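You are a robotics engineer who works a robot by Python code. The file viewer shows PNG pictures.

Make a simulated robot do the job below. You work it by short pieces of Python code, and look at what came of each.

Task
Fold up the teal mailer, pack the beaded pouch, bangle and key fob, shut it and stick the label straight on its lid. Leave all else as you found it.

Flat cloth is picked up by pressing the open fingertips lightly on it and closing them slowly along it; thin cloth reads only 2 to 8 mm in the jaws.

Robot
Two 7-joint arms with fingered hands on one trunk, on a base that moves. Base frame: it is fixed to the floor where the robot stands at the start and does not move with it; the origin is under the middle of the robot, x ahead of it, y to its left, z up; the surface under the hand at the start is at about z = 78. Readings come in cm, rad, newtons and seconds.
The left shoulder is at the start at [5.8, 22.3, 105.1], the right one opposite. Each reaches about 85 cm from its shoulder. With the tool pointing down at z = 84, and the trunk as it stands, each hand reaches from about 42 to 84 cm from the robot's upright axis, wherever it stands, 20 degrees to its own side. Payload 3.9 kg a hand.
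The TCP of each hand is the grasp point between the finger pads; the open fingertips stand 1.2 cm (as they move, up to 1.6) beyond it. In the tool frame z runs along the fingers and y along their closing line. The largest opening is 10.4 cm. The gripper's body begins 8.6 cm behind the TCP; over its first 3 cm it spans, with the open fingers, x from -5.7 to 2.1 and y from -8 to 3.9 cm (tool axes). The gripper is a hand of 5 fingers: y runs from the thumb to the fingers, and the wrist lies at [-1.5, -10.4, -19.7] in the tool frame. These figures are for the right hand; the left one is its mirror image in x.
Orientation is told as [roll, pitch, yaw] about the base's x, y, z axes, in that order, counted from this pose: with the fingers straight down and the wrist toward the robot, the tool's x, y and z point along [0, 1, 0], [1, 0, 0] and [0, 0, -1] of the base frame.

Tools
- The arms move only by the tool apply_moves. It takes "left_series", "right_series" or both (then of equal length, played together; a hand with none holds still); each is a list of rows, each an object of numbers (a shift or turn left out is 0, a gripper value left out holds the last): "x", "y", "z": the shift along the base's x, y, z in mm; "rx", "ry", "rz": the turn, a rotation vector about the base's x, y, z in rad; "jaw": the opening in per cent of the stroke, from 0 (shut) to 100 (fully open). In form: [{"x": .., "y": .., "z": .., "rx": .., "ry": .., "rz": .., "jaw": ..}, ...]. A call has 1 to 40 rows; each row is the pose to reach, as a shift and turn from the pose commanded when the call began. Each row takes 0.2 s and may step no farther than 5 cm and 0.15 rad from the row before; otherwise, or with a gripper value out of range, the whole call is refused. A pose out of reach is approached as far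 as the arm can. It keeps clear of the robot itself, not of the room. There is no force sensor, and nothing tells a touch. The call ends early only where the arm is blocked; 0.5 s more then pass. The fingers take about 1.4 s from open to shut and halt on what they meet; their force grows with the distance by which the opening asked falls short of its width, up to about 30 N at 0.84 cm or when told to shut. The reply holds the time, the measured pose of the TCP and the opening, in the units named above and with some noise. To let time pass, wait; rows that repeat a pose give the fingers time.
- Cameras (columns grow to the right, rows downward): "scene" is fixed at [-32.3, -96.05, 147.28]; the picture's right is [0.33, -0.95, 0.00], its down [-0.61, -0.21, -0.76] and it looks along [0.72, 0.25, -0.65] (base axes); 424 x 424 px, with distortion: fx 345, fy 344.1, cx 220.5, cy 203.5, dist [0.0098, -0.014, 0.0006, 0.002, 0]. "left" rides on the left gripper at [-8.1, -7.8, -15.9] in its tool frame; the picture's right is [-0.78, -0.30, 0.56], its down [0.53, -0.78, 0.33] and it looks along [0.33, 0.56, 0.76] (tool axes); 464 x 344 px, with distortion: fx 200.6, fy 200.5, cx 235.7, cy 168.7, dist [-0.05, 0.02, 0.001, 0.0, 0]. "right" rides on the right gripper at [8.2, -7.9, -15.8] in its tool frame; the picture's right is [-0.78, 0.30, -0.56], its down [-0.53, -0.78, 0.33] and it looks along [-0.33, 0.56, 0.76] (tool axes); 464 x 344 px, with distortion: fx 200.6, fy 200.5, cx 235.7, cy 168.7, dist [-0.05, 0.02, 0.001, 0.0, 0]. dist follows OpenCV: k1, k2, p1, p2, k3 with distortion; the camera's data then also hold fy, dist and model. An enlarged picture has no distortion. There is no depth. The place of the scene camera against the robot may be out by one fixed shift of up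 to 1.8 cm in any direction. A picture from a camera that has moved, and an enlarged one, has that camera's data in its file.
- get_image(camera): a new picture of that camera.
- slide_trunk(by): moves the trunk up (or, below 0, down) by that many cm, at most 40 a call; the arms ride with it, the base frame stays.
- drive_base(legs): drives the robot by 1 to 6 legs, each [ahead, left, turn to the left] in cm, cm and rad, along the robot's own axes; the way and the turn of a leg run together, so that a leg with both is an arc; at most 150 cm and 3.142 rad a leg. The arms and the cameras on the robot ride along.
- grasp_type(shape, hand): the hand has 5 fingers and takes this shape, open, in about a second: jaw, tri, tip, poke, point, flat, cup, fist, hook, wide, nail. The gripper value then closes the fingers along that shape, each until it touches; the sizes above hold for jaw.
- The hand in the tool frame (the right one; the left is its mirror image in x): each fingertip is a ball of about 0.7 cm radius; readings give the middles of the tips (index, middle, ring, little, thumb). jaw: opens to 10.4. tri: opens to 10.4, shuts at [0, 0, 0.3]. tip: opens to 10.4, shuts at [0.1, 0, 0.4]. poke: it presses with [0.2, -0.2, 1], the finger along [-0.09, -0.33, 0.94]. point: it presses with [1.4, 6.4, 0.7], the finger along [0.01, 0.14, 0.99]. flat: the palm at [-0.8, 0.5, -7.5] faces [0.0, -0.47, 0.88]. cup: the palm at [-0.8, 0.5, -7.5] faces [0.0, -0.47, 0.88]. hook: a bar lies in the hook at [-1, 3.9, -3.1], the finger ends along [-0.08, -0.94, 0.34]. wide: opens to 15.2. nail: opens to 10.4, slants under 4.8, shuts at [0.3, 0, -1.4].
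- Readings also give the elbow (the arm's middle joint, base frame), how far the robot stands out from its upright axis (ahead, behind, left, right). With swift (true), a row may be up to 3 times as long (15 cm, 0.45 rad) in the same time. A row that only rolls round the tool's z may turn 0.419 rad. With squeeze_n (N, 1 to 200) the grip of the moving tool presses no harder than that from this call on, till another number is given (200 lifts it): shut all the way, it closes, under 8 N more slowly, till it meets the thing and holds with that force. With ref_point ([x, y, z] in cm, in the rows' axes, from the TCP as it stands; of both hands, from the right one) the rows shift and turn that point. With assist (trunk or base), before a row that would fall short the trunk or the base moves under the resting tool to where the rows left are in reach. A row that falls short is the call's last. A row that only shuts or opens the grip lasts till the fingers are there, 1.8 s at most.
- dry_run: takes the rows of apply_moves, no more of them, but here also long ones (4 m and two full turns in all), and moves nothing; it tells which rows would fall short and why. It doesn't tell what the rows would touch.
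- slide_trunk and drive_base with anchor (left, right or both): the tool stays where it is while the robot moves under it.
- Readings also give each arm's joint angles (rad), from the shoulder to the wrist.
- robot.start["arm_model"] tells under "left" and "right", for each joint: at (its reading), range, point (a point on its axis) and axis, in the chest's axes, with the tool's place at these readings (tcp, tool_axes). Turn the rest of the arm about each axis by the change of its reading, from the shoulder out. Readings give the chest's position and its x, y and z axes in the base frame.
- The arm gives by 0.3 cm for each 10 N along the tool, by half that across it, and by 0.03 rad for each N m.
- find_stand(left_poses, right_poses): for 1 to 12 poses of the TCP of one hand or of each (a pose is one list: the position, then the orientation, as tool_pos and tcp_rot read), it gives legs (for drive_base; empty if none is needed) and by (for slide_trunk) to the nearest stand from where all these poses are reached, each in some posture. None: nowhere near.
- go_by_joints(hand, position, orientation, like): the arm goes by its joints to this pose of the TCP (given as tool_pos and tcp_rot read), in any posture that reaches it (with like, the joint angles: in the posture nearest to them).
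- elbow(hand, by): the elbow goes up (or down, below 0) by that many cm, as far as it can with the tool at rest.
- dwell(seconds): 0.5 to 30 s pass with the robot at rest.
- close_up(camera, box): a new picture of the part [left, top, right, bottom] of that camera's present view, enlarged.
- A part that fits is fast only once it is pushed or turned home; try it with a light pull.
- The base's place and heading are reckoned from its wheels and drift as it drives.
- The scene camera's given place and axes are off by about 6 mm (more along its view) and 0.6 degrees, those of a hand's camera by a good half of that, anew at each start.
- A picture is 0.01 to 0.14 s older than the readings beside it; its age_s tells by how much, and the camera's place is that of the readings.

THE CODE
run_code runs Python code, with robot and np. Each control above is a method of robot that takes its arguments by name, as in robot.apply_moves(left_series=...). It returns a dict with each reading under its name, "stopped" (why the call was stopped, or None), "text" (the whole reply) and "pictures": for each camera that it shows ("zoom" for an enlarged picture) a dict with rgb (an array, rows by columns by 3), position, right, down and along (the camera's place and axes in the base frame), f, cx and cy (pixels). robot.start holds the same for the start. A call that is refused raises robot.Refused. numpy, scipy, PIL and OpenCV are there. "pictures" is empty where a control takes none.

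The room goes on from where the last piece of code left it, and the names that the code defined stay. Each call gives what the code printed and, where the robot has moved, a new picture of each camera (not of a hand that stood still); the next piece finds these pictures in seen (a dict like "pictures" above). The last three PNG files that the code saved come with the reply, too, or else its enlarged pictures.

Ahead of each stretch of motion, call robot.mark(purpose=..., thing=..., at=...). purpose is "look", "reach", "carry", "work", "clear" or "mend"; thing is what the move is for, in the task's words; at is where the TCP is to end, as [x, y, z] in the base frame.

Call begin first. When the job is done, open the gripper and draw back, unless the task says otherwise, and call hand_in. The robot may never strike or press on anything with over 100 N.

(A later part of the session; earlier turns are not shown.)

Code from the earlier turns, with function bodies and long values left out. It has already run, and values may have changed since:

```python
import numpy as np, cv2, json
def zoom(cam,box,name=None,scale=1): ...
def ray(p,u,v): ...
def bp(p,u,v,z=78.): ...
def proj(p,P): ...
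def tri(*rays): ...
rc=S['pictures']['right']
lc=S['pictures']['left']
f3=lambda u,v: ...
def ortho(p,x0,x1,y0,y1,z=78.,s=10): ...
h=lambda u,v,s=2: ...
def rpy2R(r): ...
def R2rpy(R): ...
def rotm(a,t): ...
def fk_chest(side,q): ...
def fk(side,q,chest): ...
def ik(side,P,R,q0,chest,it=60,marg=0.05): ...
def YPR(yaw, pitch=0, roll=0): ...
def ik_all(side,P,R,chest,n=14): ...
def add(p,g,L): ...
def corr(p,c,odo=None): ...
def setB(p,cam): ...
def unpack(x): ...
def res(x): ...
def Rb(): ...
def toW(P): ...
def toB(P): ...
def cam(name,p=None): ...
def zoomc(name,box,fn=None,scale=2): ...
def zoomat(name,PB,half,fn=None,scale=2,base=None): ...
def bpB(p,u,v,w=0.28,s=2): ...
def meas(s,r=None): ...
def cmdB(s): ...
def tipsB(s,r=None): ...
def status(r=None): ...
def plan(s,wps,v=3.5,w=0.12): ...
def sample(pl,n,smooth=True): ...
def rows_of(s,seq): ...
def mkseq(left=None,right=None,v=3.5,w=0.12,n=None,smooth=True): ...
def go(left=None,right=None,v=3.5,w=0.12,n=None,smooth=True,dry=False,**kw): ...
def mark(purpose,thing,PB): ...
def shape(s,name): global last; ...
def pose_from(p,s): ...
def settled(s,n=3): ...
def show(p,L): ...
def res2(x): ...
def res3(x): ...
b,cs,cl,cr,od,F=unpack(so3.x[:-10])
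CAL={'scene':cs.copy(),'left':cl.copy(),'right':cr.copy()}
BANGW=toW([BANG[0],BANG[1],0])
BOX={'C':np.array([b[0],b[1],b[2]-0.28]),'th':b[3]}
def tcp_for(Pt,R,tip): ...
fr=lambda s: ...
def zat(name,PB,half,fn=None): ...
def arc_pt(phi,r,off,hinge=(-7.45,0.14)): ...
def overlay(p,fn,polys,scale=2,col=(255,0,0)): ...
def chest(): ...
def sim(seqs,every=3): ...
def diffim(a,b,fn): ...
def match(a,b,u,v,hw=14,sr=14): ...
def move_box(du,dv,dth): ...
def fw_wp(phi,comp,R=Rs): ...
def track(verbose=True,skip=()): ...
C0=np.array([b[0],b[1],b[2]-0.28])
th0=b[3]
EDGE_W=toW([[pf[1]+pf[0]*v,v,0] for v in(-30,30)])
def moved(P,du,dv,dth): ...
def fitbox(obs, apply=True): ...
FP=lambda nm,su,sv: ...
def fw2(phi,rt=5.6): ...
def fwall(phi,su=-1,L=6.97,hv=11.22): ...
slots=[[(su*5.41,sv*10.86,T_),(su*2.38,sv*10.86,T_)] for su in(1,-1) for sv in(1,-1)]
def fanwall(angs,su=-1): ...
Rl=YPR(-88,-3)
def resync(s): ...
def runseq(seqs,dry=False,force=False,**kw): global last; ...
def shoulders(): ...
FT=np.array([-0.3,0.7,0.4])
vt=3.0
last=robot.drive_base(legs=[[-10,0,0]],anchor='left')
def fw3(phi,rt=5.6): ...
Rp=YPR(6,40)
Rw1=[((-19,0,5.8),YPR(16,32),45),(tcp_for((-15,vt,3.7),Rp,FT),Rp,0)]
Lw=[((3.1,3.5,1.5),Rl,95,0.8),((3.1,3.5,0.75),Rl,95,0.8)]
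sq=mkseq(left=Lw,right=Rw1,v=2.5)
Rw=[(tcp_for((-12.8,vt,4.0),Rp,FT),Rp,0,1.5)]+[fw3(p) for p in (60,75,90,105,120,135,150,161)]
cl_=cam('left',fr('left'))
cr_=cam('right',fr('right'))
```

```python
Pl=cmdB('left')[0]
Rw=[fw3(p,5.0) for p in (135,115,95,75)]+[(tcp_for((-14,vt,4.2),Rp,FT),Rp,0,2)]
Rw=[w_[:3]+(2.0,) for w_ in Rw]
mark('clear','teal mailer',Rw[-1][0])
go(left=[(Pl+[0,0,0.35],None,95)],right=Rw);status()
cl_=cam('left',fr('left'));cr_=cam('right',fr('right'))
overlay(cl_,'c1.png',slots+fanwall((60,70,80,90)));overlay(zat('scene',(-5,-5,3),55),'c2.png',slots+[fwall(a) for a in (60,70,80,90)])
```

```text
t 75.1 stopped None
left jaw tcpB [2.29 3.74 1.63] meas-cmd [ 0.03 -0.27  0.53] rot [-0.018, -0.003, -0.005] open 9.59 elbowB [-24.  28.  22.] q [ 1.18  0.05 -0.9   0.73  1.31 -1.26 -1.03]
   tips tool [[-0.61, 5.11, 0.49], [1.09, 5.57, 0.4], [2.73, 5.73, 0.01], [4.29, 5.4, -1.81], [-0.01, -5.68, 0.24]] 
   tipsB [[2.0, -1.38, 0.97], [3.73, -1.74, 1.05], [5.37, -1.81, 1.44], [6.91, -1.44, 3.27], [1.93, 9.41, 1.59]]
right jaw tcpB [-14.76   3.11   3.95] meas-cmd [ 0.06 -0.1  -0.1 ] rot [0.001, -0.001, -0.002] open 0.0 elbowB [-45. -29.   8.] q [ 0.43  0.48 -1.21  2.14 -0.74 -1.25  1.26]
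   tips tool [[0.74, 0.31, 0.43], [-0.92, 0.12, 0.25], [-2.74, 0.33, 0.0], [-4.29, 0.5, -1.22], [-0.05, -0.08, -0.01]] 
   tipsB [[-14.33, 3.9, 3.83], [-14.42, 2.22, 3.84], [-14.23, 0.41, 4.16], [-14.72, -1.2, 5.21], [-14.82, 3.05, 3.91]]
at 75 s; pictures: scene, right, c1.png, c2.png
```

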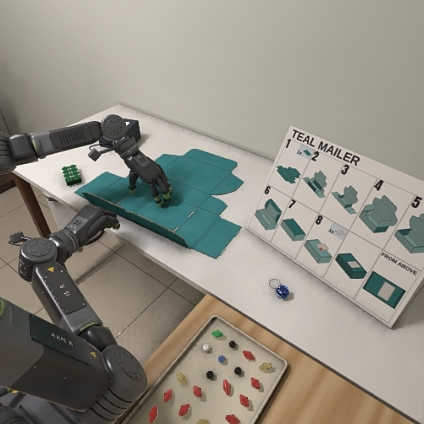

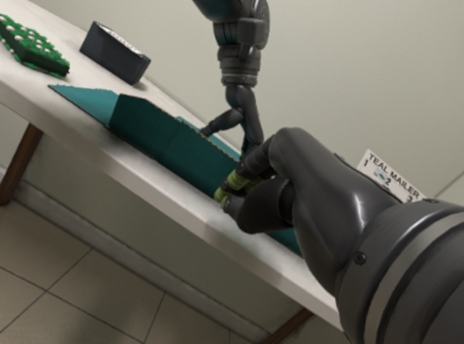

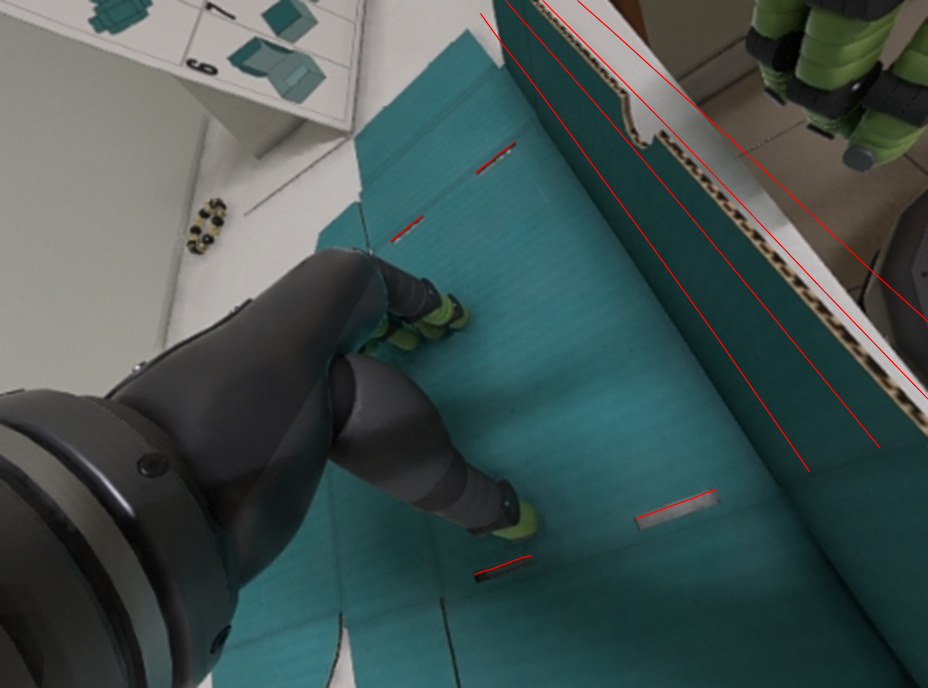

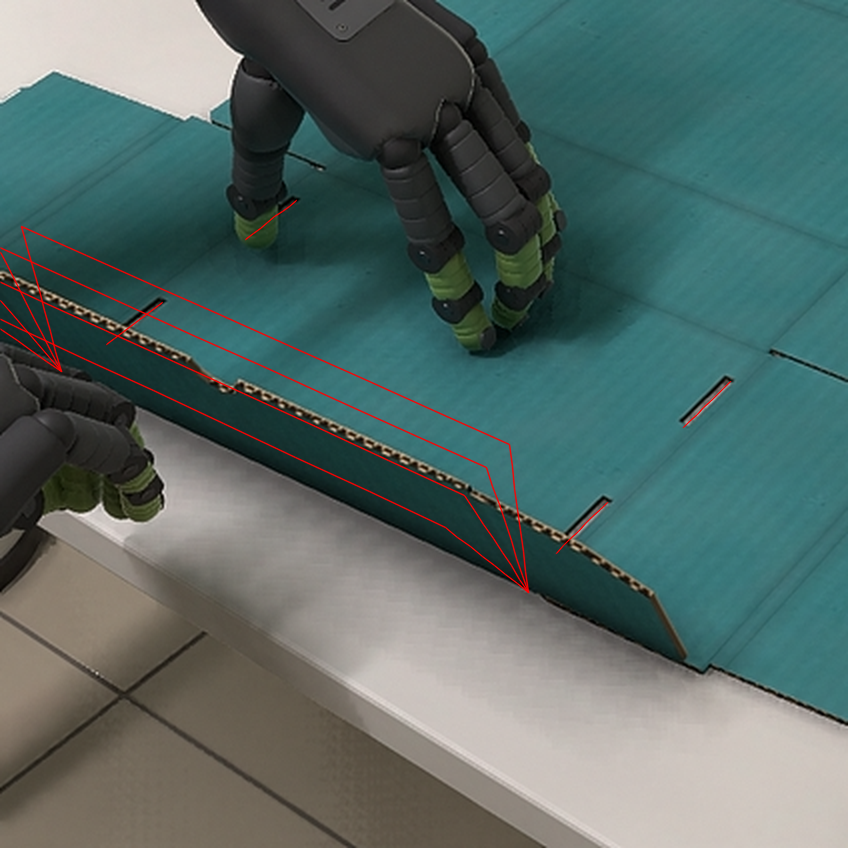

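```python
Cb,thb=BOX['C'].copy(),BOX['th']
F0W=lambda P:np.asarray(P,float)@rotm([0,0,1],th0).T+C0
POUCH_W=F0W([[-8.09,26.06,0],[-8.92,26.05,0],[-11.54,27.61,0],[-4.09,32.99,0],[-7.8,35.9,0]])
CARD_W=F0W([[3.1,-29.2,0.3],[17.3,-31.9,26.7],[-5.6,-69.4,0.3]])
print('edge',toB(EDGE_W),'pouch',toB(POUCH_W),'card',toB(CARD_W),'wood',toB([11.9,-78.58,79.55]),sep='\n')
print('robot',toB([*last['robot x, y, heading'][:2],78]),np.degrees(last['robot x, y, heading'][2]-BOX['th']))
ed=toB(EDGE_W);ang=-np.arctan2(ed[1,0]-ed[0,0],ed[1,1]-ed[0,1]);print('edge angle',np.degrees(ang))
e0=np.interp(0,ed[:,1],ed[:,0]);print(e0)
NEW=(e0+8.5,-0.3,ang)
toN=lambda PB:(np.asarray(PB,float)-[NEW[0],NEW[1],0])@rotm([0,0,1],NEW[2])
print('in new frame: pouch',toN(toB(POUCH_W)),'card',toN(toB(CARD_W)),'wood',toN(toB([11.9,-78.58,79.55])),'robot',toN(toB([*last['robot x, y, heading'][:2],78])),sep='\n')
FL=np.array([-1.2,10.5,-1.9]);WL=np.array([1.5,-10.4,-19.7])
rb=toN(toB([*last['robot x, y, heading'][:2],78]))
for nm,P,R in [('L1',(17,12,1.3),YPR(-85,15)),('L1s',(17,12,1.3),YPR(-82,8)),('L2',(8.4,9,9.5),YPR(-85,15)),('L3',(1.2,9,6.8),YPR(-85,15))]:
    w_=tcp_for(P,R,FL)+R@WL
    print(nm,w_.round(1),[ (fw,dz,round(float(np.linalg.norm(w_-(rb+[fw+sx,22.3,sz]))),1)) for fw in (0,6,10) for dz,sx,sz in((0,3,35.7),(-8,5.7,27))])
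```

```text
edge
[[-15.47 -27.83   0.  ]
 [-10.38  32.05   0.  ]]
pouch
[[-1.77 28.14  0.  ]
 [-2.6  28.17  0.  ]
 [-5.15 29.84  0.  ]
 [ 2.53 34.89  0.  ]
 [-1.04 37.96  0.  ]]
card
[[  6.95 -27.56   0.3 ]
 [ 21.02 -30.89  26.7 ]
 [ -3.52 -67.33   0.3 ]]
wood
[-16.77 -30.25   1.46]
robot [-57.06   7.21  -0.09] -2.478747271872923
edge angle -4.856992574203004
-13.104440616439284
in new frame: pouch
[[ 0.42 28.58  0.  ]
 [-0.41 28.54  0.  ]
 [-3.09 29.99  0.  ]
 [ 4.13 35.67  0.  ]
 [ 0.31 38.42  0.  ]]
card
[[ 13.83 -26.18   0.3 ]
 [ 28.12 -28.31  26.7 ]
 [  6.75 -66.7    0.3 ]]
wood
[ -9.58 -30.87   1.46]
robot
[-52.9    3.04  -0.09]
L1 [17.5 36.9 13.1] [(0, 0, 72.0), (0, -8, 67.2), (6, 0, 66.5), (6, -8, 61.4), (10, 0, 62.8), (10, -8, 57.6)]
L1s [16.4 35.3 16. ] [(0, 0, 69.9), (0, -8, 65.3), (6, 0, 64.2), (6, -8, 59.5), (10, 0, 60.5), (10, -8, 55.6)]
L2 [ 8.9 33.9 21.3] [(0, 0, 61.2), (0, -8, 57.1), (6, 0, 55.4), (6, -8, 51.2), (10, 0, 51.6), (10, -8, 47.3)]
L3 [ 1.7 33.9 18.6] [(0, 0, 55.0), (0, -8, 50.4), (6, 0, 49.5), (6, -8, 44.6), (10, 0, 45.8), (10, -8, 40.7)]
at 75 s; pictures: none, as the robot has not moved
```

```python
mark('reach','teal mailer',(-9.6,4.5,9))
last=robot.elbow(hand='right',by=10);print(toB(last['right_elbow']))
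Pl=cmdB('left')[0];Rpin=YPR(0,18)
Lw=[(Pl+[0,0.5,2.5],None,100),((3,16,8),YPR(-85,5),100),((2,27,8.5),YPR(-85,10),100)]
Rw=[((-14.5,3.6,8.5),YPR(3,30),15),((-11.2,4.5,10.0),YPR(0,22),42),((-9.8,4.5,7.5),Rpin,42),((-8.6,4.5,3.9),Rpin,35,1.5)]
sq=mkseq(left=Lw,right=Rw,v=3);runseq(sq,dry=True);sim(sq);
```

```text
[-31.67 -30.05  18.28]
DRY 10 every row is in reach
left 0 tcp [2.3 4.2 2.7] elbow [-23.  29.  23.] wrist [ 3. 14. 23.] q [ 1.2  0.1 -0.9  0.8  1.3 -1.3 -1. ] err 0.0
left 3 tcp [ 2.8 10.7  7. ] elbow [-24.  35.  22.] wrist [ 3. 22. 26.] q [ 1.2  0.2 -0.8  0.9  1.4 -1.4 -1. ] err 0.0
left 6 tcp [ 2.9 19.8  8.3] elbow [-26.  41.  22.] wrist [ 3. 33. 27.] q [ 1.1  0.4 -0.7  1.   1.5 -1.4 -1.1] err 0.0
left 9 tcp [ 2.  27.   8.5] elbow [-27.  45.  22.] wrist [ 2. 41. 26.] q [ 1.1  0.5 -0.6  1.   1.6 -1.5 -1.3] err 0.0
right 0 tcp [-14.8   3.3   5.5] elbow [-31. -30.  19.] wrist [-35.  -0.  15.] q [ 1.1  0.5 -1.8  2.2 -0.4 -1.6  1.7] err 0.0
right 3 tcp [-12.7   4.3   9.7] elbow [-29. -28.  22.] wrist [-30.   2.  23.] q [ 1.2  0.4 -1.6  2.2  0.  -1.7  1.5] err 0.0
right 6 tcp [-9.4  4.5  6.4] elbow [-28. -27.  21.] wrist [-25.   3.  22.] q [ 1.2  0.4 -1.5  2.   0.1 -1.6  1.5] err 0.0
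right 9 tcp [-8.6  4.5  3.9] elbow [-29. -27.  21.] wrist [-25.   3.  19.] q [ 1.1  0.4 -1.6  1.9  0.1 -1.5  1.5] err 0.0
at 77 s; pictures: scene
```

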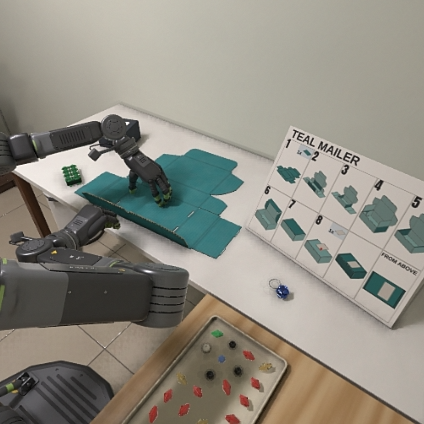

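```python
mark('reach','teal mailer',Rw[-1][0])
runseq(sq)
last=robot.drive_base(legs=[[0,0,-0.33]],anchor='both');print(last['stopped'],[l for l in last['text'].split('\n') if l.startswith(('robot','chest p','trunk'))])
shape('left','flat')
status();resync('left');resync('right');print(shoulders())
cr_=cam('right',fr('right'));overlay(cr_,'c1.png',slots+[fwall(73)]);cl_=cam('left',fr('left'));overlay(cl_,'c2.png',slots+[fwall(73)])
```

```text
None ['trunk travel left (down, up): [-25.4, 13.7]', 'robot x, y, heading: [-20.58, -33.65, -0.56]', 'chest position: [-20.8, -32.87, 113.94]']
t 83.7 stopped None
left flat tcpB [ 1.87 27.75  8.56] meas-cmd [-0.13  0.75  0.06] rot [-0.003, -0.0, 0.015] open 0.0 elbowB [-27.  50.  22.] q [ 0.64  1.06 -0.35  1.37  1.83 -1.37 -1.14]
   tips tool [[-1.1, 9.03, -1.81], [0.98, 10.23, -1.61], [3.14, 9.2, -1.84], [5.37, 7.41, -3.37], [-4.73, 5.15, -4.4]] 
   tipsB [[1.65, 19.11, 11.94], [3.84, 18.12, 11.96], [5.88, 19.39, 12.0], [7.89, 21.64, 13.19], [-2.4, 23.0, 13.81]]
right jaw tcpB [-8.78  5.16  4.  ] meas-cmd [-0.18  0.66  0.1 ] rot [-0.008, 0.004, 0.015] open 3.72 elbowB [-35. -25.  20.] q [ 1.16  0.07 -1.6   1.7   0.16 -1.33  1.38]
   tips tool [[0.7, 2.5, 0.38], [-1.04, 2.64, 0.4], [-2.8, 2.62, -0.01], [-4.28, 2.76, -1.29], [0.08, -2.71, 0.31]] 
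   tipsB [[-6.3, 5.9, 4.4], [-6.13, 4.16, 4.44], [-6.25, 2.4, 4.83], [-6.48, 0.93, 6.11], [-11.27, 5.19, 2.88]]
{'left': array([-46.62,  27.58,  35.53]), 'right': array([-62.19, -14.23,  35.73])}
at 84 s; pictures: scene, right, left, c1.png, c2.png
```

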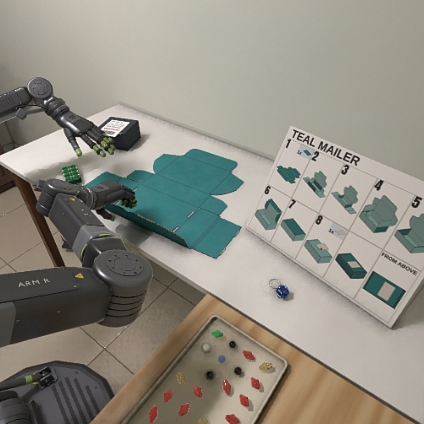

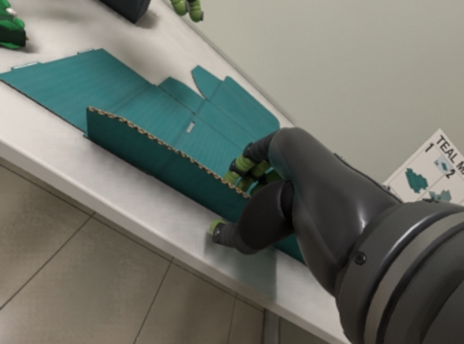

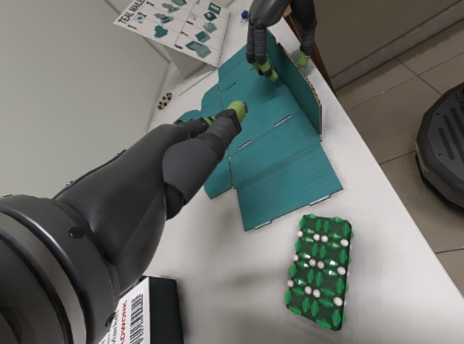

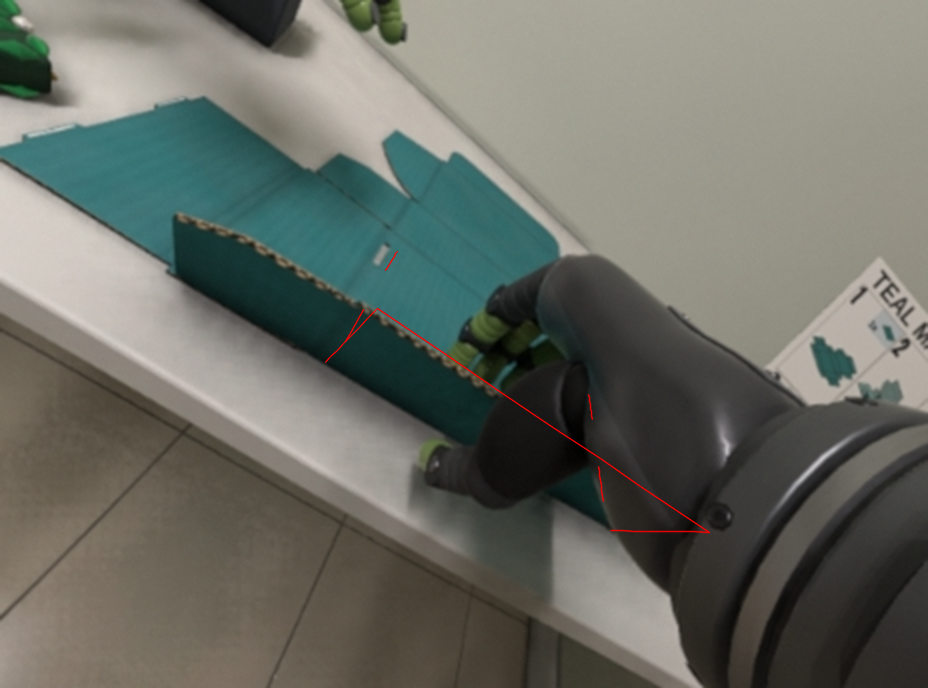

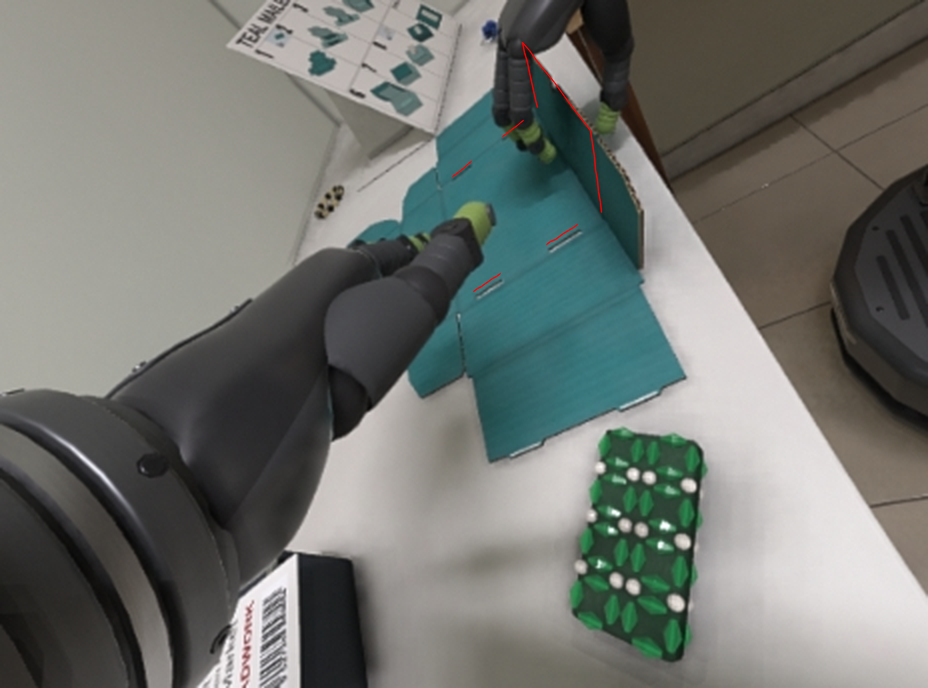

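```python
def reframe(obs):
    global EDGE_W,POUCH_W,CARD_W,BANGW,WOOD_W
    olds=[toB(x) for x in (EDGE_W,POUCH_W,CARD_W,BANGW,WOOD_W)];Ca,ta=BOX['C'].copy(),BOX['th']
    fitbox(obs)
    EDGE_W,POUCH_W,CARD_W,BANGW,WOOD_W=[toW(x) for x in olds]
    Rz=rotm([0,0,1],BOX['th']-ta);SC_ODO[0]=Rz@SC_ODO[0];SC_ODO[1]=Rz@(SC_ODO[1]-Ca)+BOX['C']
WOOD_W=np.array([11.9,-78.58,79.55]);SC_ODO=[np.eye(3),np.zeros(3)]
def _sc(q):
    q=dict(q);q['position']=SC_ODO[0]@q['position']+SC_ODO[1]
    for k in('right','down','along'): q[k]=SC_ODO[0]@q[k]
    return q
def cam(name,p=None):
    p=dict(p if p is not None else seen[name]); setB(p,p); q=corr(p,CAL[name]); return _sc(q) if name=='scene' else q
def zoomc(name,box,fn=None,scale=2):
    p=dict(zoom(name,[int(x) for x in box],fn,scale)); setB(p,p); q=corr(p,CAL[name]); return _sc(q) if name=='scene' else q
reframe([(cl_,FP('slotA',-1,1),581,232),(cl_,FP('slotB',-1,1),549,250),(cl_,FP('slotB',1,1),503,281),(cl_,FP('slotA',1,1),477,297),(cl_,FP('slit',1,1),459,314),(cl_,FP('inn',-1,1),686,378),(cl_,FP('inn',1,1),488,461),(cl_,FP('out',-1,1),644,284),(cl_,FP('slit',1,-1),440,187),(cr_,FP('slotB',1,1),376,264),(cr_,FP('slotA',1,1),388,245),(cr_,FP('inn',1,1),205,97)])
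print(cmdB('left')[0],cmdB('right')[0],np.degrees(R2rpy(cmdB('right')[1])))
d1=zoomc('scene',[85,105,155,175],'c1.png');d2=zoomc('left',[70,254,200,344],'c2.png');d3=zoomc('left',[265,205,385,340],'c3.png')
```

```text
box move [-0.11  0.92] -0.19 res [ 0.03 -0.15  0.02  0.04 -0.04 -0.11 -0.16 -0.02 -0.14 -0.23 -0.12 -0.03 -0.05 -0.01 -0.01 -0.19  0.1   0.03 -0.15 -0.06 -0.11 -0.09 -0.07 -0.13]
[ 1.84 26.9   8.63] [-8.64  4.26  4.03] [ -0.42 -17.81   1.11]
at 84 s; pictures: c1.png, c2.png, c3.png
```

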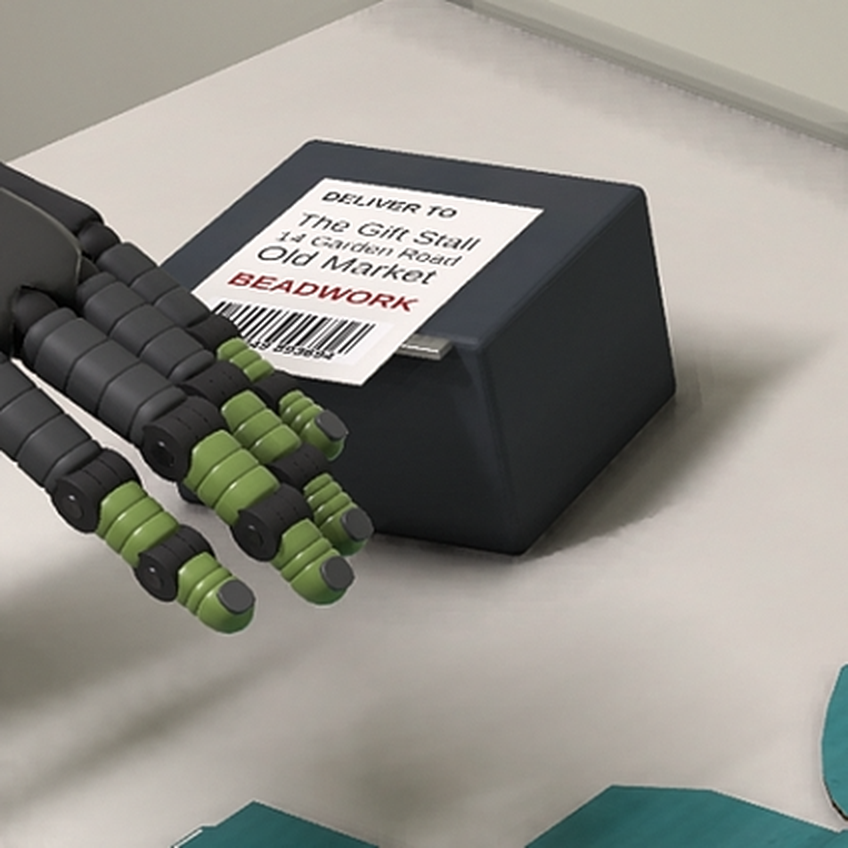

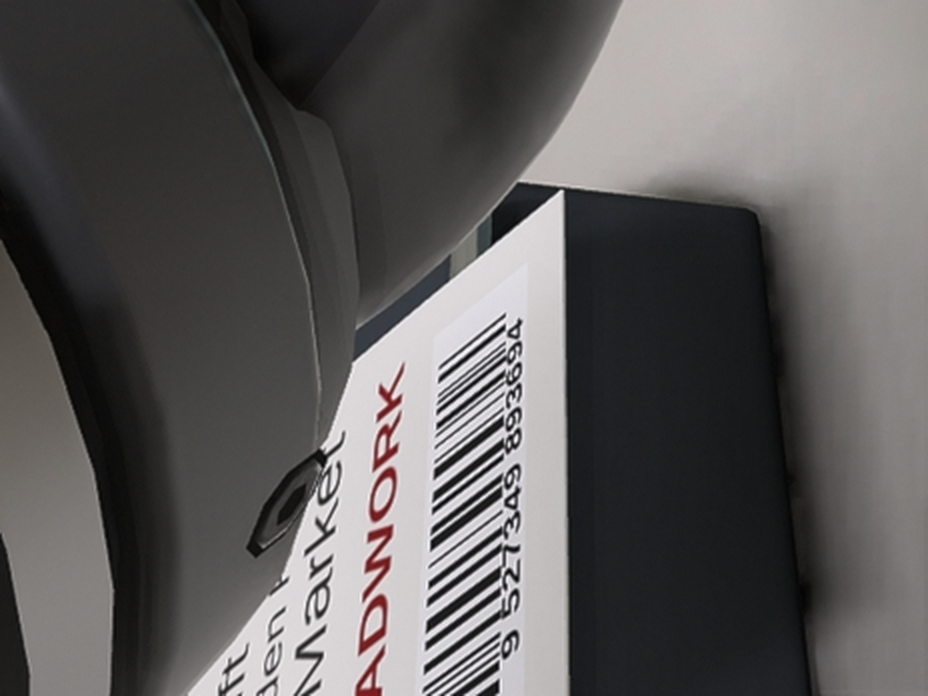

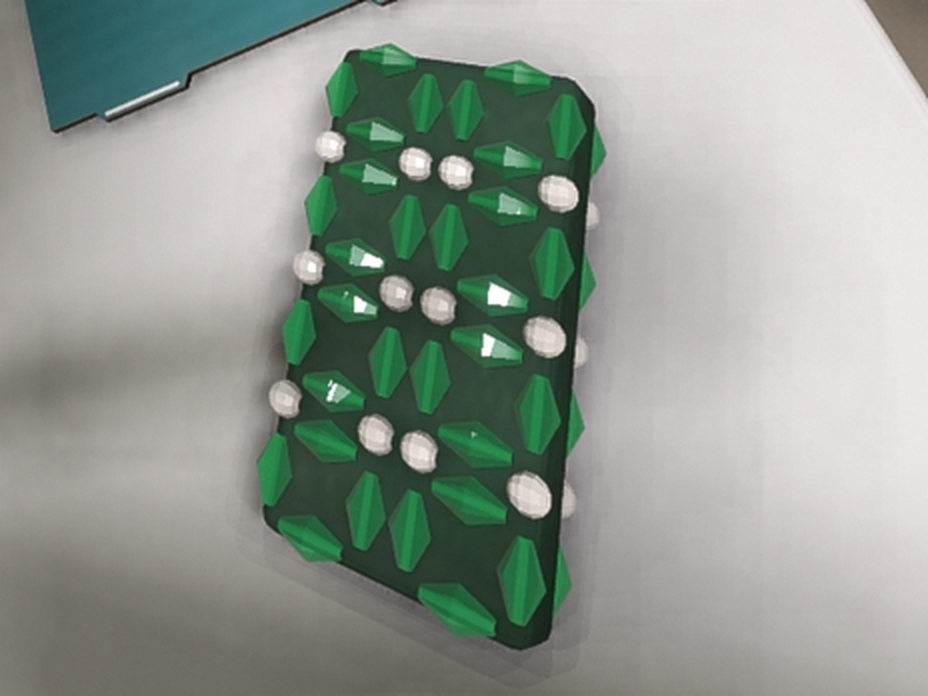

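```python
def cam0(p,name):
    p=dict(p);setB(p,p);return _sc(corr(p,CAL[name],od))
l0=cam0(lc,'left');r0=cam0(rc,'right')
LAB={}
for nm,obs in {'FL':[(l0,f3(963,228)),(r0,f3(407,3)),(d1,h(323,179))],'FR':[(l0,f3(1107,112)),(r0,f3(515,92)),(d1,h(545,209))],'NR':[(l0,f3(1342,232)),(r0,f3(428,180)),(d1,h(362,384)),(d2,h(564,190))],'NL':[(l0,f3(1137,372)),(r0,f3(292,82))]}.items():
    P,e=tri(*[ray(c,*uv) for c,uv in obs]);LAB[nm]=P;print(nm,toB(P),e)
print([round(float(np.linalg.norm(LAB[a]-LAB[b_])),2) for a,b_ in(('FL','FR'),('NL','NR'),('FL','NL'),('FR','NR'))])
DISP={}
for nm,obs in {'topNR':[(d1,h(487,345)),(r0,f3(480,172)),(l0,f3(1313,153))],'topFR':[(d1,h(643,187)),(r0,f3(552,102)),(l0,f3(1107,65))],'botNR':[(d1,h(520,553)),(d2,h(760,210))],'topFL':[(d1,h(308,141)),(l0,f3(902,236))]}.items():
    P,e=tri(*[ray(c,*uv) for c,uv in obs]);DISP[nm]=P;print(nm,toB(P),e)
LAB_W=np.array([LAB[k] for k in('FL','FR','NR','NL')])
print('pouch top',[bpB(d3,u,v,2.3) for u,v in[(347,50),(580,80),(520,648),(263,518)]])
ed=toB(EDGE_W);ang=-np.arctan2(ed[1,0]-ed[0,0],ed[1,1]-ed[0,1]);e0=np.interp(0,ed[:,1],ed[:,0]);print(e0,np.degrees(ang))
NEW=(e0+4.0,0.6,ang)
print('new: pouch',toN(toB(POUCH_W)),'label',toN(toB(LAB_W)),'wood',toN(toB(WOOD_W)),sep='\n')
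```

```text
FL [25.99 40.47  7.7 ] [0.02, 0.15, 0.16]
FR [27.99 33.16  7.68] [0.02, 0.08, 0.08]
NR [17.18 30.27  7.35] [0.15, 0.05, 0.07, 0.21]
NL [15.09 37.47  7.6 ] [0.02, 0.02]
[7.58, 7.5, 11.3, 11.2]
topNR [20.89 29.26  7.33] [0.23, 0.32, 0.13]
topFR [30.95 31.94  7.38] [0.08, 0.15, 0.08]
botNR [20.85 29.3   0.02] [0.18, 0.18]
topFL [27.89 43.11  7.4 ] [0.03, 0.03]
pouch top [array([-2.19, 28.11,  2.3 ]), array([-6.01, 30.27,  2.3 ]), array([-1.49, 37.88,  2.3 ]), array([ 2.19, 35.69,  2.3 ])]
-13.104440616439287 -4.856992574203007
new: pouch
[[ 4.98 28.06  0.  ]
 [ 4.15 28.02  0.  ]
 [ 1.47 29.47  0.  ]
 [ 8.69 35.15  0.  ]
 [ 4.87 37.91  0.  ]]
label
[[31.59 42.7   7.7 ]
 [34.21 35.58  7.68]
 [23.68 31.79  7.35]
 [20.99 38.78  7.6 ]]
wood
[ -5.02 -31.39   1.46]
at 84 s; pictures: none, as the robot has not moved
```

```python
Pp=np.array([-8.7,4.3,4.0]);Rpin=YPR(0,18)
mark('reach','teal mailer',Pp)
go(right=[(Pp,Rpin,0)],n=1,squeeze_n=14);print(last['right_opening'],last['right_fingertips'])
def rockP(P,g,e=-4.0):
    Rg=rotm([0,1,0],-np.radians(g));return Rg@(np.array(P,float)-[e,0,0])+[e,0,0]
Rw=[(moved(Pp,*(np.array(NEW)*k)),rotm([0,0,1],NEW[2]*k)@Rpin,0,1.5) for k in (0.5,1)]
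mark('work','teal mailer',Rw[-1][0])
go(right=Rw);move_box(*NEW);status()
cl_=cam('left',fr('left'));overlay(cl_,'c1.png',slots+[fwall(73)]+[[toB(EDGE_W[0]),toB(EDGE_W[1])]]);overlay(zat('scene',(0,0,0),80),'c2.png',slots+[fwall(73)])
```

```text
2.36 [[0.56, 1.74, 0.43], [-1.07, 1.89, 0.37], [-2.85, 1.85, -0.01], [-4.29, 2.16, -1.24], [-0.02, -1.96, 0.42]]
t 87.7 stopped None
left flat tcpB [ 8.59 26.98  8.63] meas-cmd [-0.09 -0.16  0.  ] rot [-0.001, -0.002, -0.001] open 0.0 elbowB [-22.  47.  22.] q [ 0.64  1.06 -0.35  1.37  1.83 -1.37 -1.14]
   tips tool [[-1.24, 9.31, -2.07], [1.1, 10.69, -2.02], [3.33, 9.83, -2.37], [5.53, 7.45, -3.54], [-3.99, 5.62, -4.72]] 
   tipsB [[9.02, 18.1, 12.32], [11.57, 17.2, 12.52], [13.59, 18.51, 12.71], [15.27, 21.43, 13.44], [5.55, 21.62, 14.27]]
right jaw tcpB [-8.51  4.14  3.92] meas-cmd [ 0.19 -0.16 -0.08] rot [0.001, -0.004, 0.0] open 0.03 elbowB [-25. -28.  17.] q [ 1.06  0.05 -1.66  1.94  0.02 -1.67  1.51]
   tips tool [[0.47, 0.23, 0.38], [-1.0, 0.41, 0.34], [-2.73, 0.32, 0.05], [-4.25, 0.23, -1.23], [0.03, -0.98, 0.29]] 
   tipsB [[-8.18, 4.61, 3.64], [-8.02, 3.14, 3.73], [-8.19, 1.41, 3.97], [-8.68, -0.11, 5.16], [-9.35, 4.17, 3.34]]
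at 88 s; pictures: scene, right, c1.png, c2.png
```

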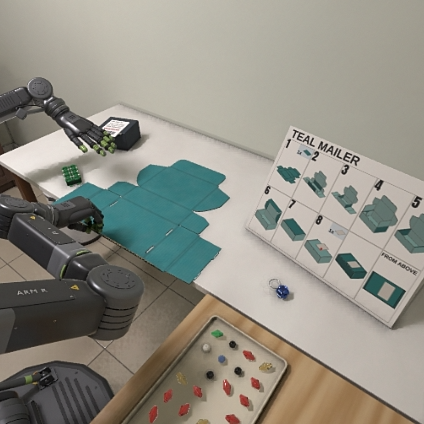

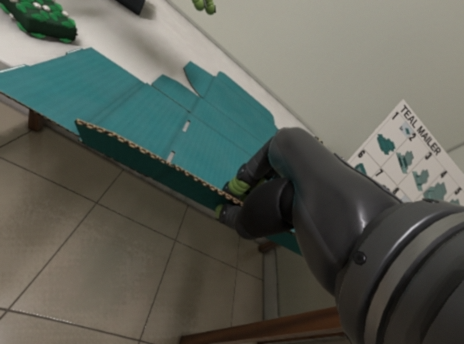

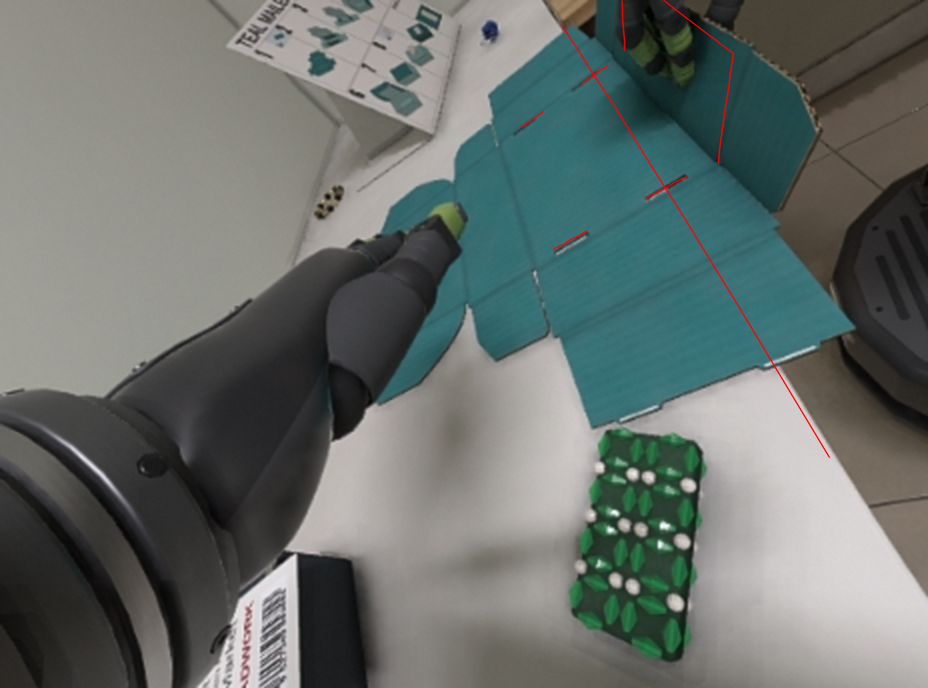

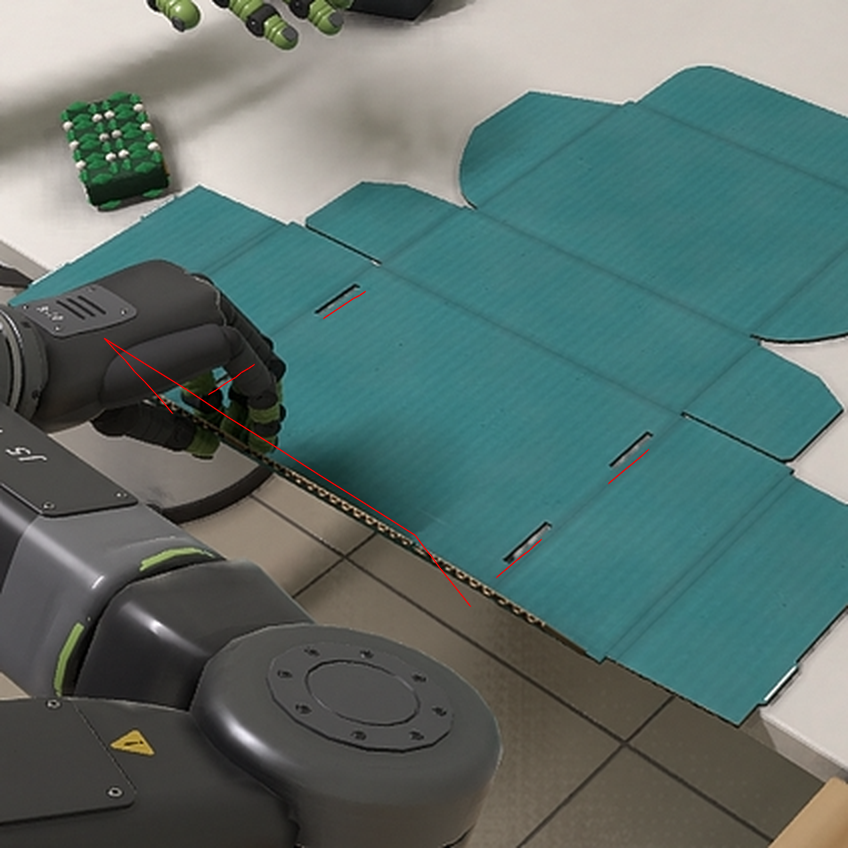

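```python
zs=zat('scene',(0,0,0),80)
fitbox([(zs,FP('slotB',1,1),318,311),(zs,FP('slotA',1,1),357,286),(zs,FP('slit',1,1),378,264),(zs,FP('slotA',-1,-1),507,560),(zs,FP('slotB',-1,-1),549,524),(zs,FP('slotB',1,-1),613,465),(zs,FP('slotA',1,-1),650,434),(zs,FP('slit',1,-1),683,414)],apply=False)
fitbox([(cl_,FP('slotA',-1,1),683,178),(cl_,FP('slotB',-1,1),646,200),(cl_,FP('slotB',1,1),588,236),(cl_,FP('slotA',1,1),557,254),(cl_,FP('slit',1,1),535,271),(cl_,FP('inn',-1,1),855,328),(cl_,FP('inn',1,1),592,428),(cl_,FP('slotA',1,-1),514,133),(cl_,FP('slotB',-1,-1),571,91)])
ed=toB(EDGE_W);e=np.interp(0,ed[:,1],ed[:,0]);print(ed,e,cmdB('right')[0])
P0=cmdB('right')[0].copy();R0r=cmdB('right')[1].copy()
Rw=[(rockP(P0+[-0.3*k,0,-0.15*k],28*k,e),rotm([0,1,0],-np.radians(18*k))@R0r,0,0.8) for k in (0.33,0.66,1)]
print([w_[0] for w_ in Rw])
mark('work','teal mailer',Rw[-1][0])
sq=mkseq(right=Rw,w=0.07);sim(sq);runseq(sq);status()
```

```text
box move [0.53 0.51] 2.4 res [-0.06  0.14  0.01 -0.04  0.09 -0.04 -0.01  0.07  0.02 -0.03 -0.03  0.1   0.02 -0.07 -0.03 -0.08]
box move [0.53 0.4 ] 2.87 res [ 0.24 -0.11  0.01  0.02  0.04 -0.15 -0.17 -0.02 -0.12 -0.07  0.    0.04 -0.03  0.04 -0.1   0.32  0.14  0.02]
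[[ -5.92 -29.     0.  ]
 [ -2.92  31.01   0.  ]] -4.4695160608512925 [-9.02  4.36  4.  ]
[array([-9.7 ,  4.36,  3.15]), array([-10.21,   4.36,   2.19]), array([-10.56,   4.36,   1.12])]
right 0 tcp [-9.2  4.4  3.8] elbow [-27. -27.  17.] wrist [-26.   4.  19.] q [ 1.   0.1 -1.7  2.  -0.  -1.7  1.5] err 0.0
right 3 tcp [-10.3   4.4   2.1] elbow [-28. -27.  16.] wrist [-29.   4.  14.] q [ 1.   0.1 -1.8  1.9 -0.3 -1.7  1.7] err 0.0
right 5 tcp [-10.6   4.4   1.1] elbow [-29. -26.  15.] wrist [-31.   4.  11.] q [ 1.   0.1 -1.9  1.9 -0.4 -1.7  1.7] err 0.0
t 89.4 stopped None
left flat tcpB [ 9.33 26.15  8.66] meas-cmd [-0.14 -0.14  0.03] rot [-0.002, -0.002, 0.001] open 0.0 elbowB [-20.  47.  23.] q [ 0.64  1.06 -0.35  1.36  1.83 -1.37 -1.14]
   tips tool [[-1.24, 9.31, -2.07], [1.1, 10.69, -2.02], [3.33, 9.83, -2.37], [5.53, 7.45, -3.54], [-3.99, 5.62, -4.72]] 
   tipsB [[9.34, 17.27, 12.35], [11.84, 16.24, 12.55], [13.93, 17.45, 12.74], [15.75, 20.29, 13.47], [6.04, 20.94, 14.3]]
right jaw tcpB [-10.4    4.3    1.33] meas-cmd [ 0.16 -0.06  0.21] rot [0.004, -0.005, -0.002] open 0.03 elbowB [-29. -26.  15.] q [ 0.96  0.06 -1.91  1.9  -0.46 -1.69  1.7 ]
   tips tool [[0.57, 0.2, 0.44], [-1.0, 0.41, 0.34], [-2.79, 0.39, -0.04], [-4.28, 0.18, -1.25], [0.03, -0.98, 0.29]] 
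   tipsB [[-9.95, 4.85, 1.11], [-9.91, 3.27, 1.28], [-10.24, 1.49, 1.54], [-11.2, 0.03, 2.37], [-11.01, 4.37, 0.52]]
at 89 s; pictures: scene, right, 200_zoom.png
```

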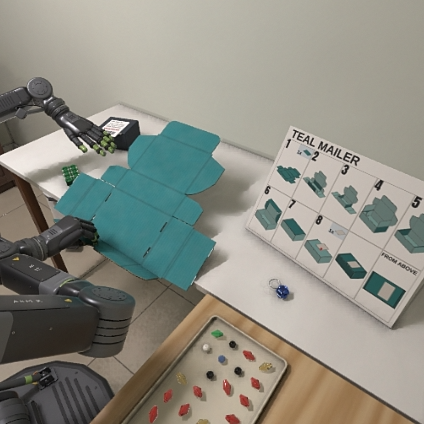

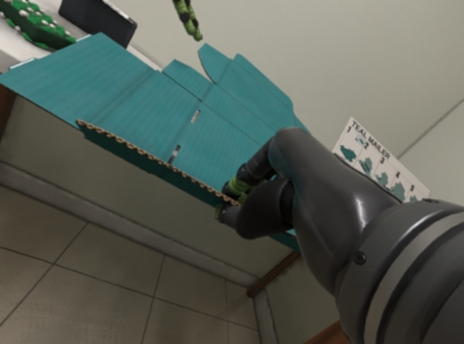

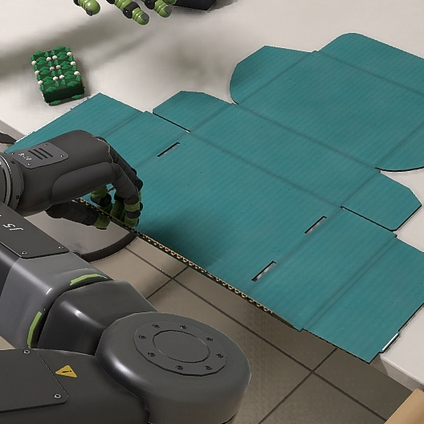

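```python
g1=zoomc('scene',[105,105,245,245],'c1.png');g2=zoomc('right',[130,20,310,155],'c2.png');g3=cam('left',fr('left'));overlay(g3,'c3.png',[])
```

```text
at 89 s; pictures: c1.png, c2.png, c3.png
```

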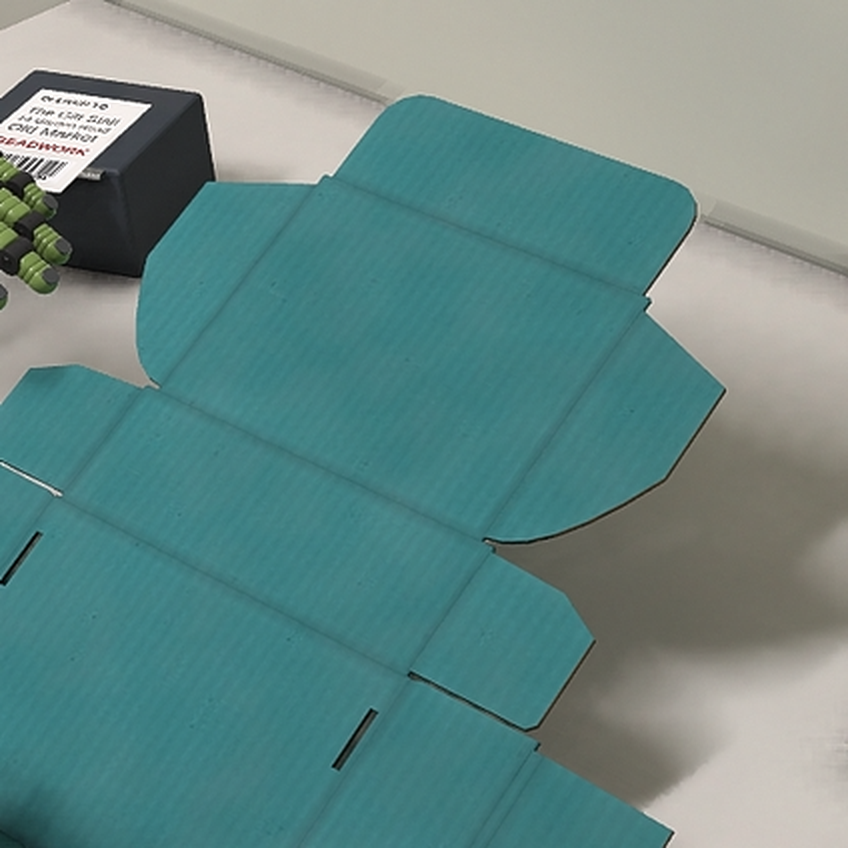

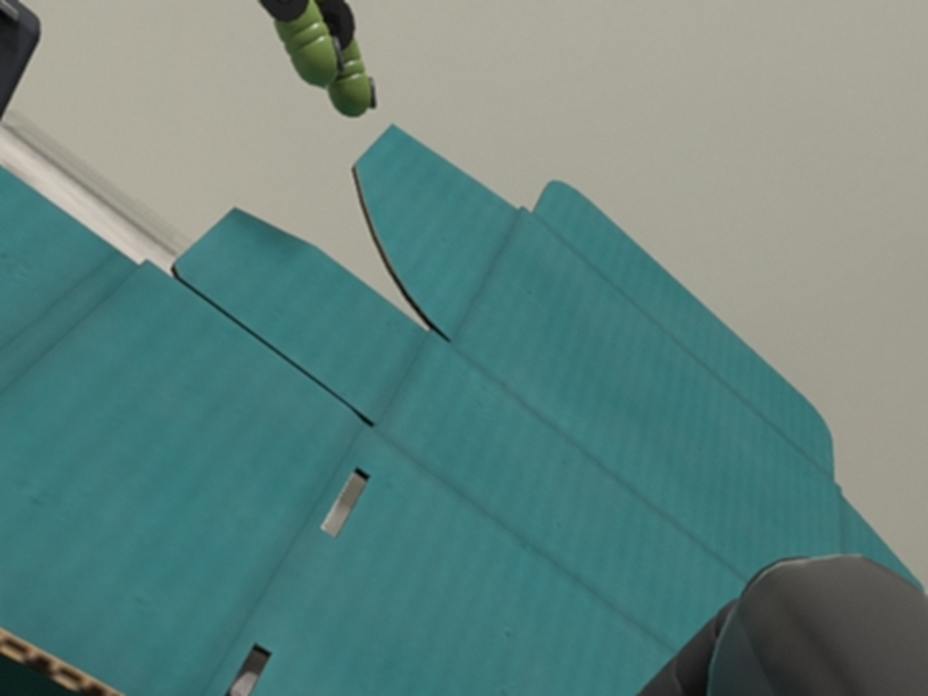

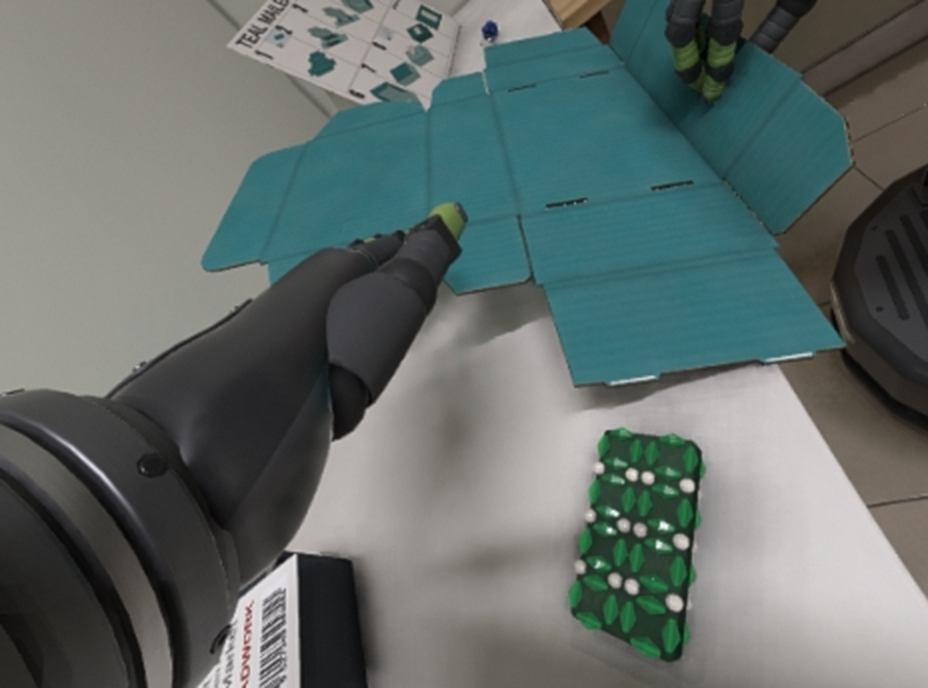

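```python
def T3(*obs):
    P,e=tri(*[ray(c,*h(u,v)) for c,u,v in obs]);return toB(P).round(2),e
for nm,o in {'slitFL':[(g1,62,495),(g2,373,426),(g3,519,214)],'lidHL':[(g1,160,387),(g2,450,341)],'lidFL':[(g1,326,175),(g2,523,206),(g3,262,262)],'dust1':[(g1,207,182),(g2,392,124)],'dust2':[(g1,147,259),(g2,353,167)],'ear':[(g1,29,368),(g2,235,207),(g3,456,293)],'earC':[(g1,78,364),(g2,316,246)],'slitFR':[(g1,410,675),(g3,488,94)],'lidFR':[(g1,650,298),(g2,838,485),(g3,308,143)],'slotA':[(g1,39,533),(g2,362,472),(g3,546,206)],'slotNB':[(g2,262,648),(g3,653,189)]}.items(): print(nm,*T3(*o))
```

```text
slitFL [ 5.74 10.72  5.47] [0.07, 0.06, 0.02]
lidHL [12.13  9.75  8.6 ] [0.04, 0.04]
lidFL [24.84  9.28 14.7 ] [0.08, 0.08, 0.1]
dust1 [22.55 15.54 13.49] [0.0, 0.0]
dust2 [17.8  15.66 11.12] [0.04, 0.04]
ear [10.52 17.48  7.71] [0.07, 0.06, 0.03]
earC [11.63 14.98  8.29] [0.05, 0.05]
slitFR [  5.08 -11.64   5.58] [0.15, 0.15]
lidFR [ 24.27 -11.31  14.77] [0.03, 0.07, 0.05]
slotA [ 3.82 10.43  4.51] [0.09, 0.1, 0.05]
slotNB [-3.08 10.59  0.79] [0.03, 0.03]
at 89 s; pictures: none, as the robot has not moved
```

```python
THF=np.array([-3.99,5.62,-4.72]);Rf=YPR(-76,20)
Lw=[(tcp_for((8,26,12.5),YPR(-80,14),THF),YPR(-80,14),100),(tcp_for((11.8,25.5,8),Rf,THF),Rf,100),(tcp_for((14.2,17.5,5.0),Rf,THF),Rf,100),(tcp_for((14.3,9.2,3.6),Rf,THF),Rf,100,2)]
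mark('reach','teal mailer',Lw[-1][0])
sq=mkseq(left=Lw,v=2.6);sim(sq);runseq(sq);status()
```

```text
left 0 tcp [ 9.8 27.9  8.3] elbow [-20.  48.  22.] wrist [ 9. 42. 26.] q [ 0.6  1.1 -0.3  1.3  1.8 -1.4 -1.2] err 0.0
left 3 tcp [13.  30.7  4.1] elbow [-19.  46.  21.] wrist [11. 46. 20.] q [ 0.7  1.  -0.3  1.   1.9 -1.4 -1.4] err 0.0
left 6 tcp [16.3 27.  -0.1] elbow [-16.  41.  19.] wrist [14. 43. 15.] q [ 0.8  0.8 -0.4  0.8  1.8 -1.3 -1.5] err 0.0
left 9 tcp [17.2 20.  -1.8] elbow [-15.  38.  18.] wrist [15. 36. 13.] q [ 0.8  0.7 -0.4  0.8  1.8 -1.2 -1.5] err 0.0
left 12 tcp [17.3 14.6 -2.7] elbow [-15.  36.  16.] wrist [15. 31. 12.] q [ 0.8  0.6 -0.5  0.9  1.7 -1.1 -1.4] err 0.0
left 13 tcp [17.3 13.7 -2.8] elbow [-15.  35.  16.] wrist [15. 30. 12.] q [ 0.8  0.6 -0.5  0.9  1.7 -1.1 -1.4] err 0.0
t 92.6 stopped None
left flat tcpB [17.31 13.66 -2.69] meas-cmd [ 0.03 -0.07  0.07] rot [-0.003, 0.003, -0.002] open 0.0 elbowB [-15.  35.  16.] q [ 0.79  0.62 -0.45  0.87  1.73 -1.14 -1.38]
   tips tool [[-1.11, 9.32, -2.11], [1.1, 10.69, -2.02], [3.33, 9.83, -2.37], [5.53, 7.45, -3.54], [-3.99, 5.62, -4.72]] 
   tipsB [[18.18, 5.6, 2.5], [20.64, 4.86, 2.88], [22.58, 6.29, 2.91], [24.09, 9.38, 3.18], [14.34, 9.16, 3.69]]
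right jaw tcpB [-10.34   4.26   1.32] meas-cmd [ 0.23 -0.1   0.2 ] rot [0.002, -0.003, -0.003] open 0.03 elbowB [-29. -26.  15.] q [ 0.96  0.06 -1.9   1.9  -0.45 -1.69  1.7 ]
   tips tool [[0.71, 0.25, 0.39], [-1.0, 0.41, 0.34], [-2.73, 0.38, 0.05], [-4.28, 0.18, -1.25], [0.15, -1.02, 0.33]] 
   tipsB [[-9.87, 4.95, 1.17], [-9.86, 3.23, 1.27], [-10.14, 1.51, 1.46], [-11.14, -0.0, 2.36], [-10.96, 4.46, 0.46]]
at 93 s; pictures: scene, left
```

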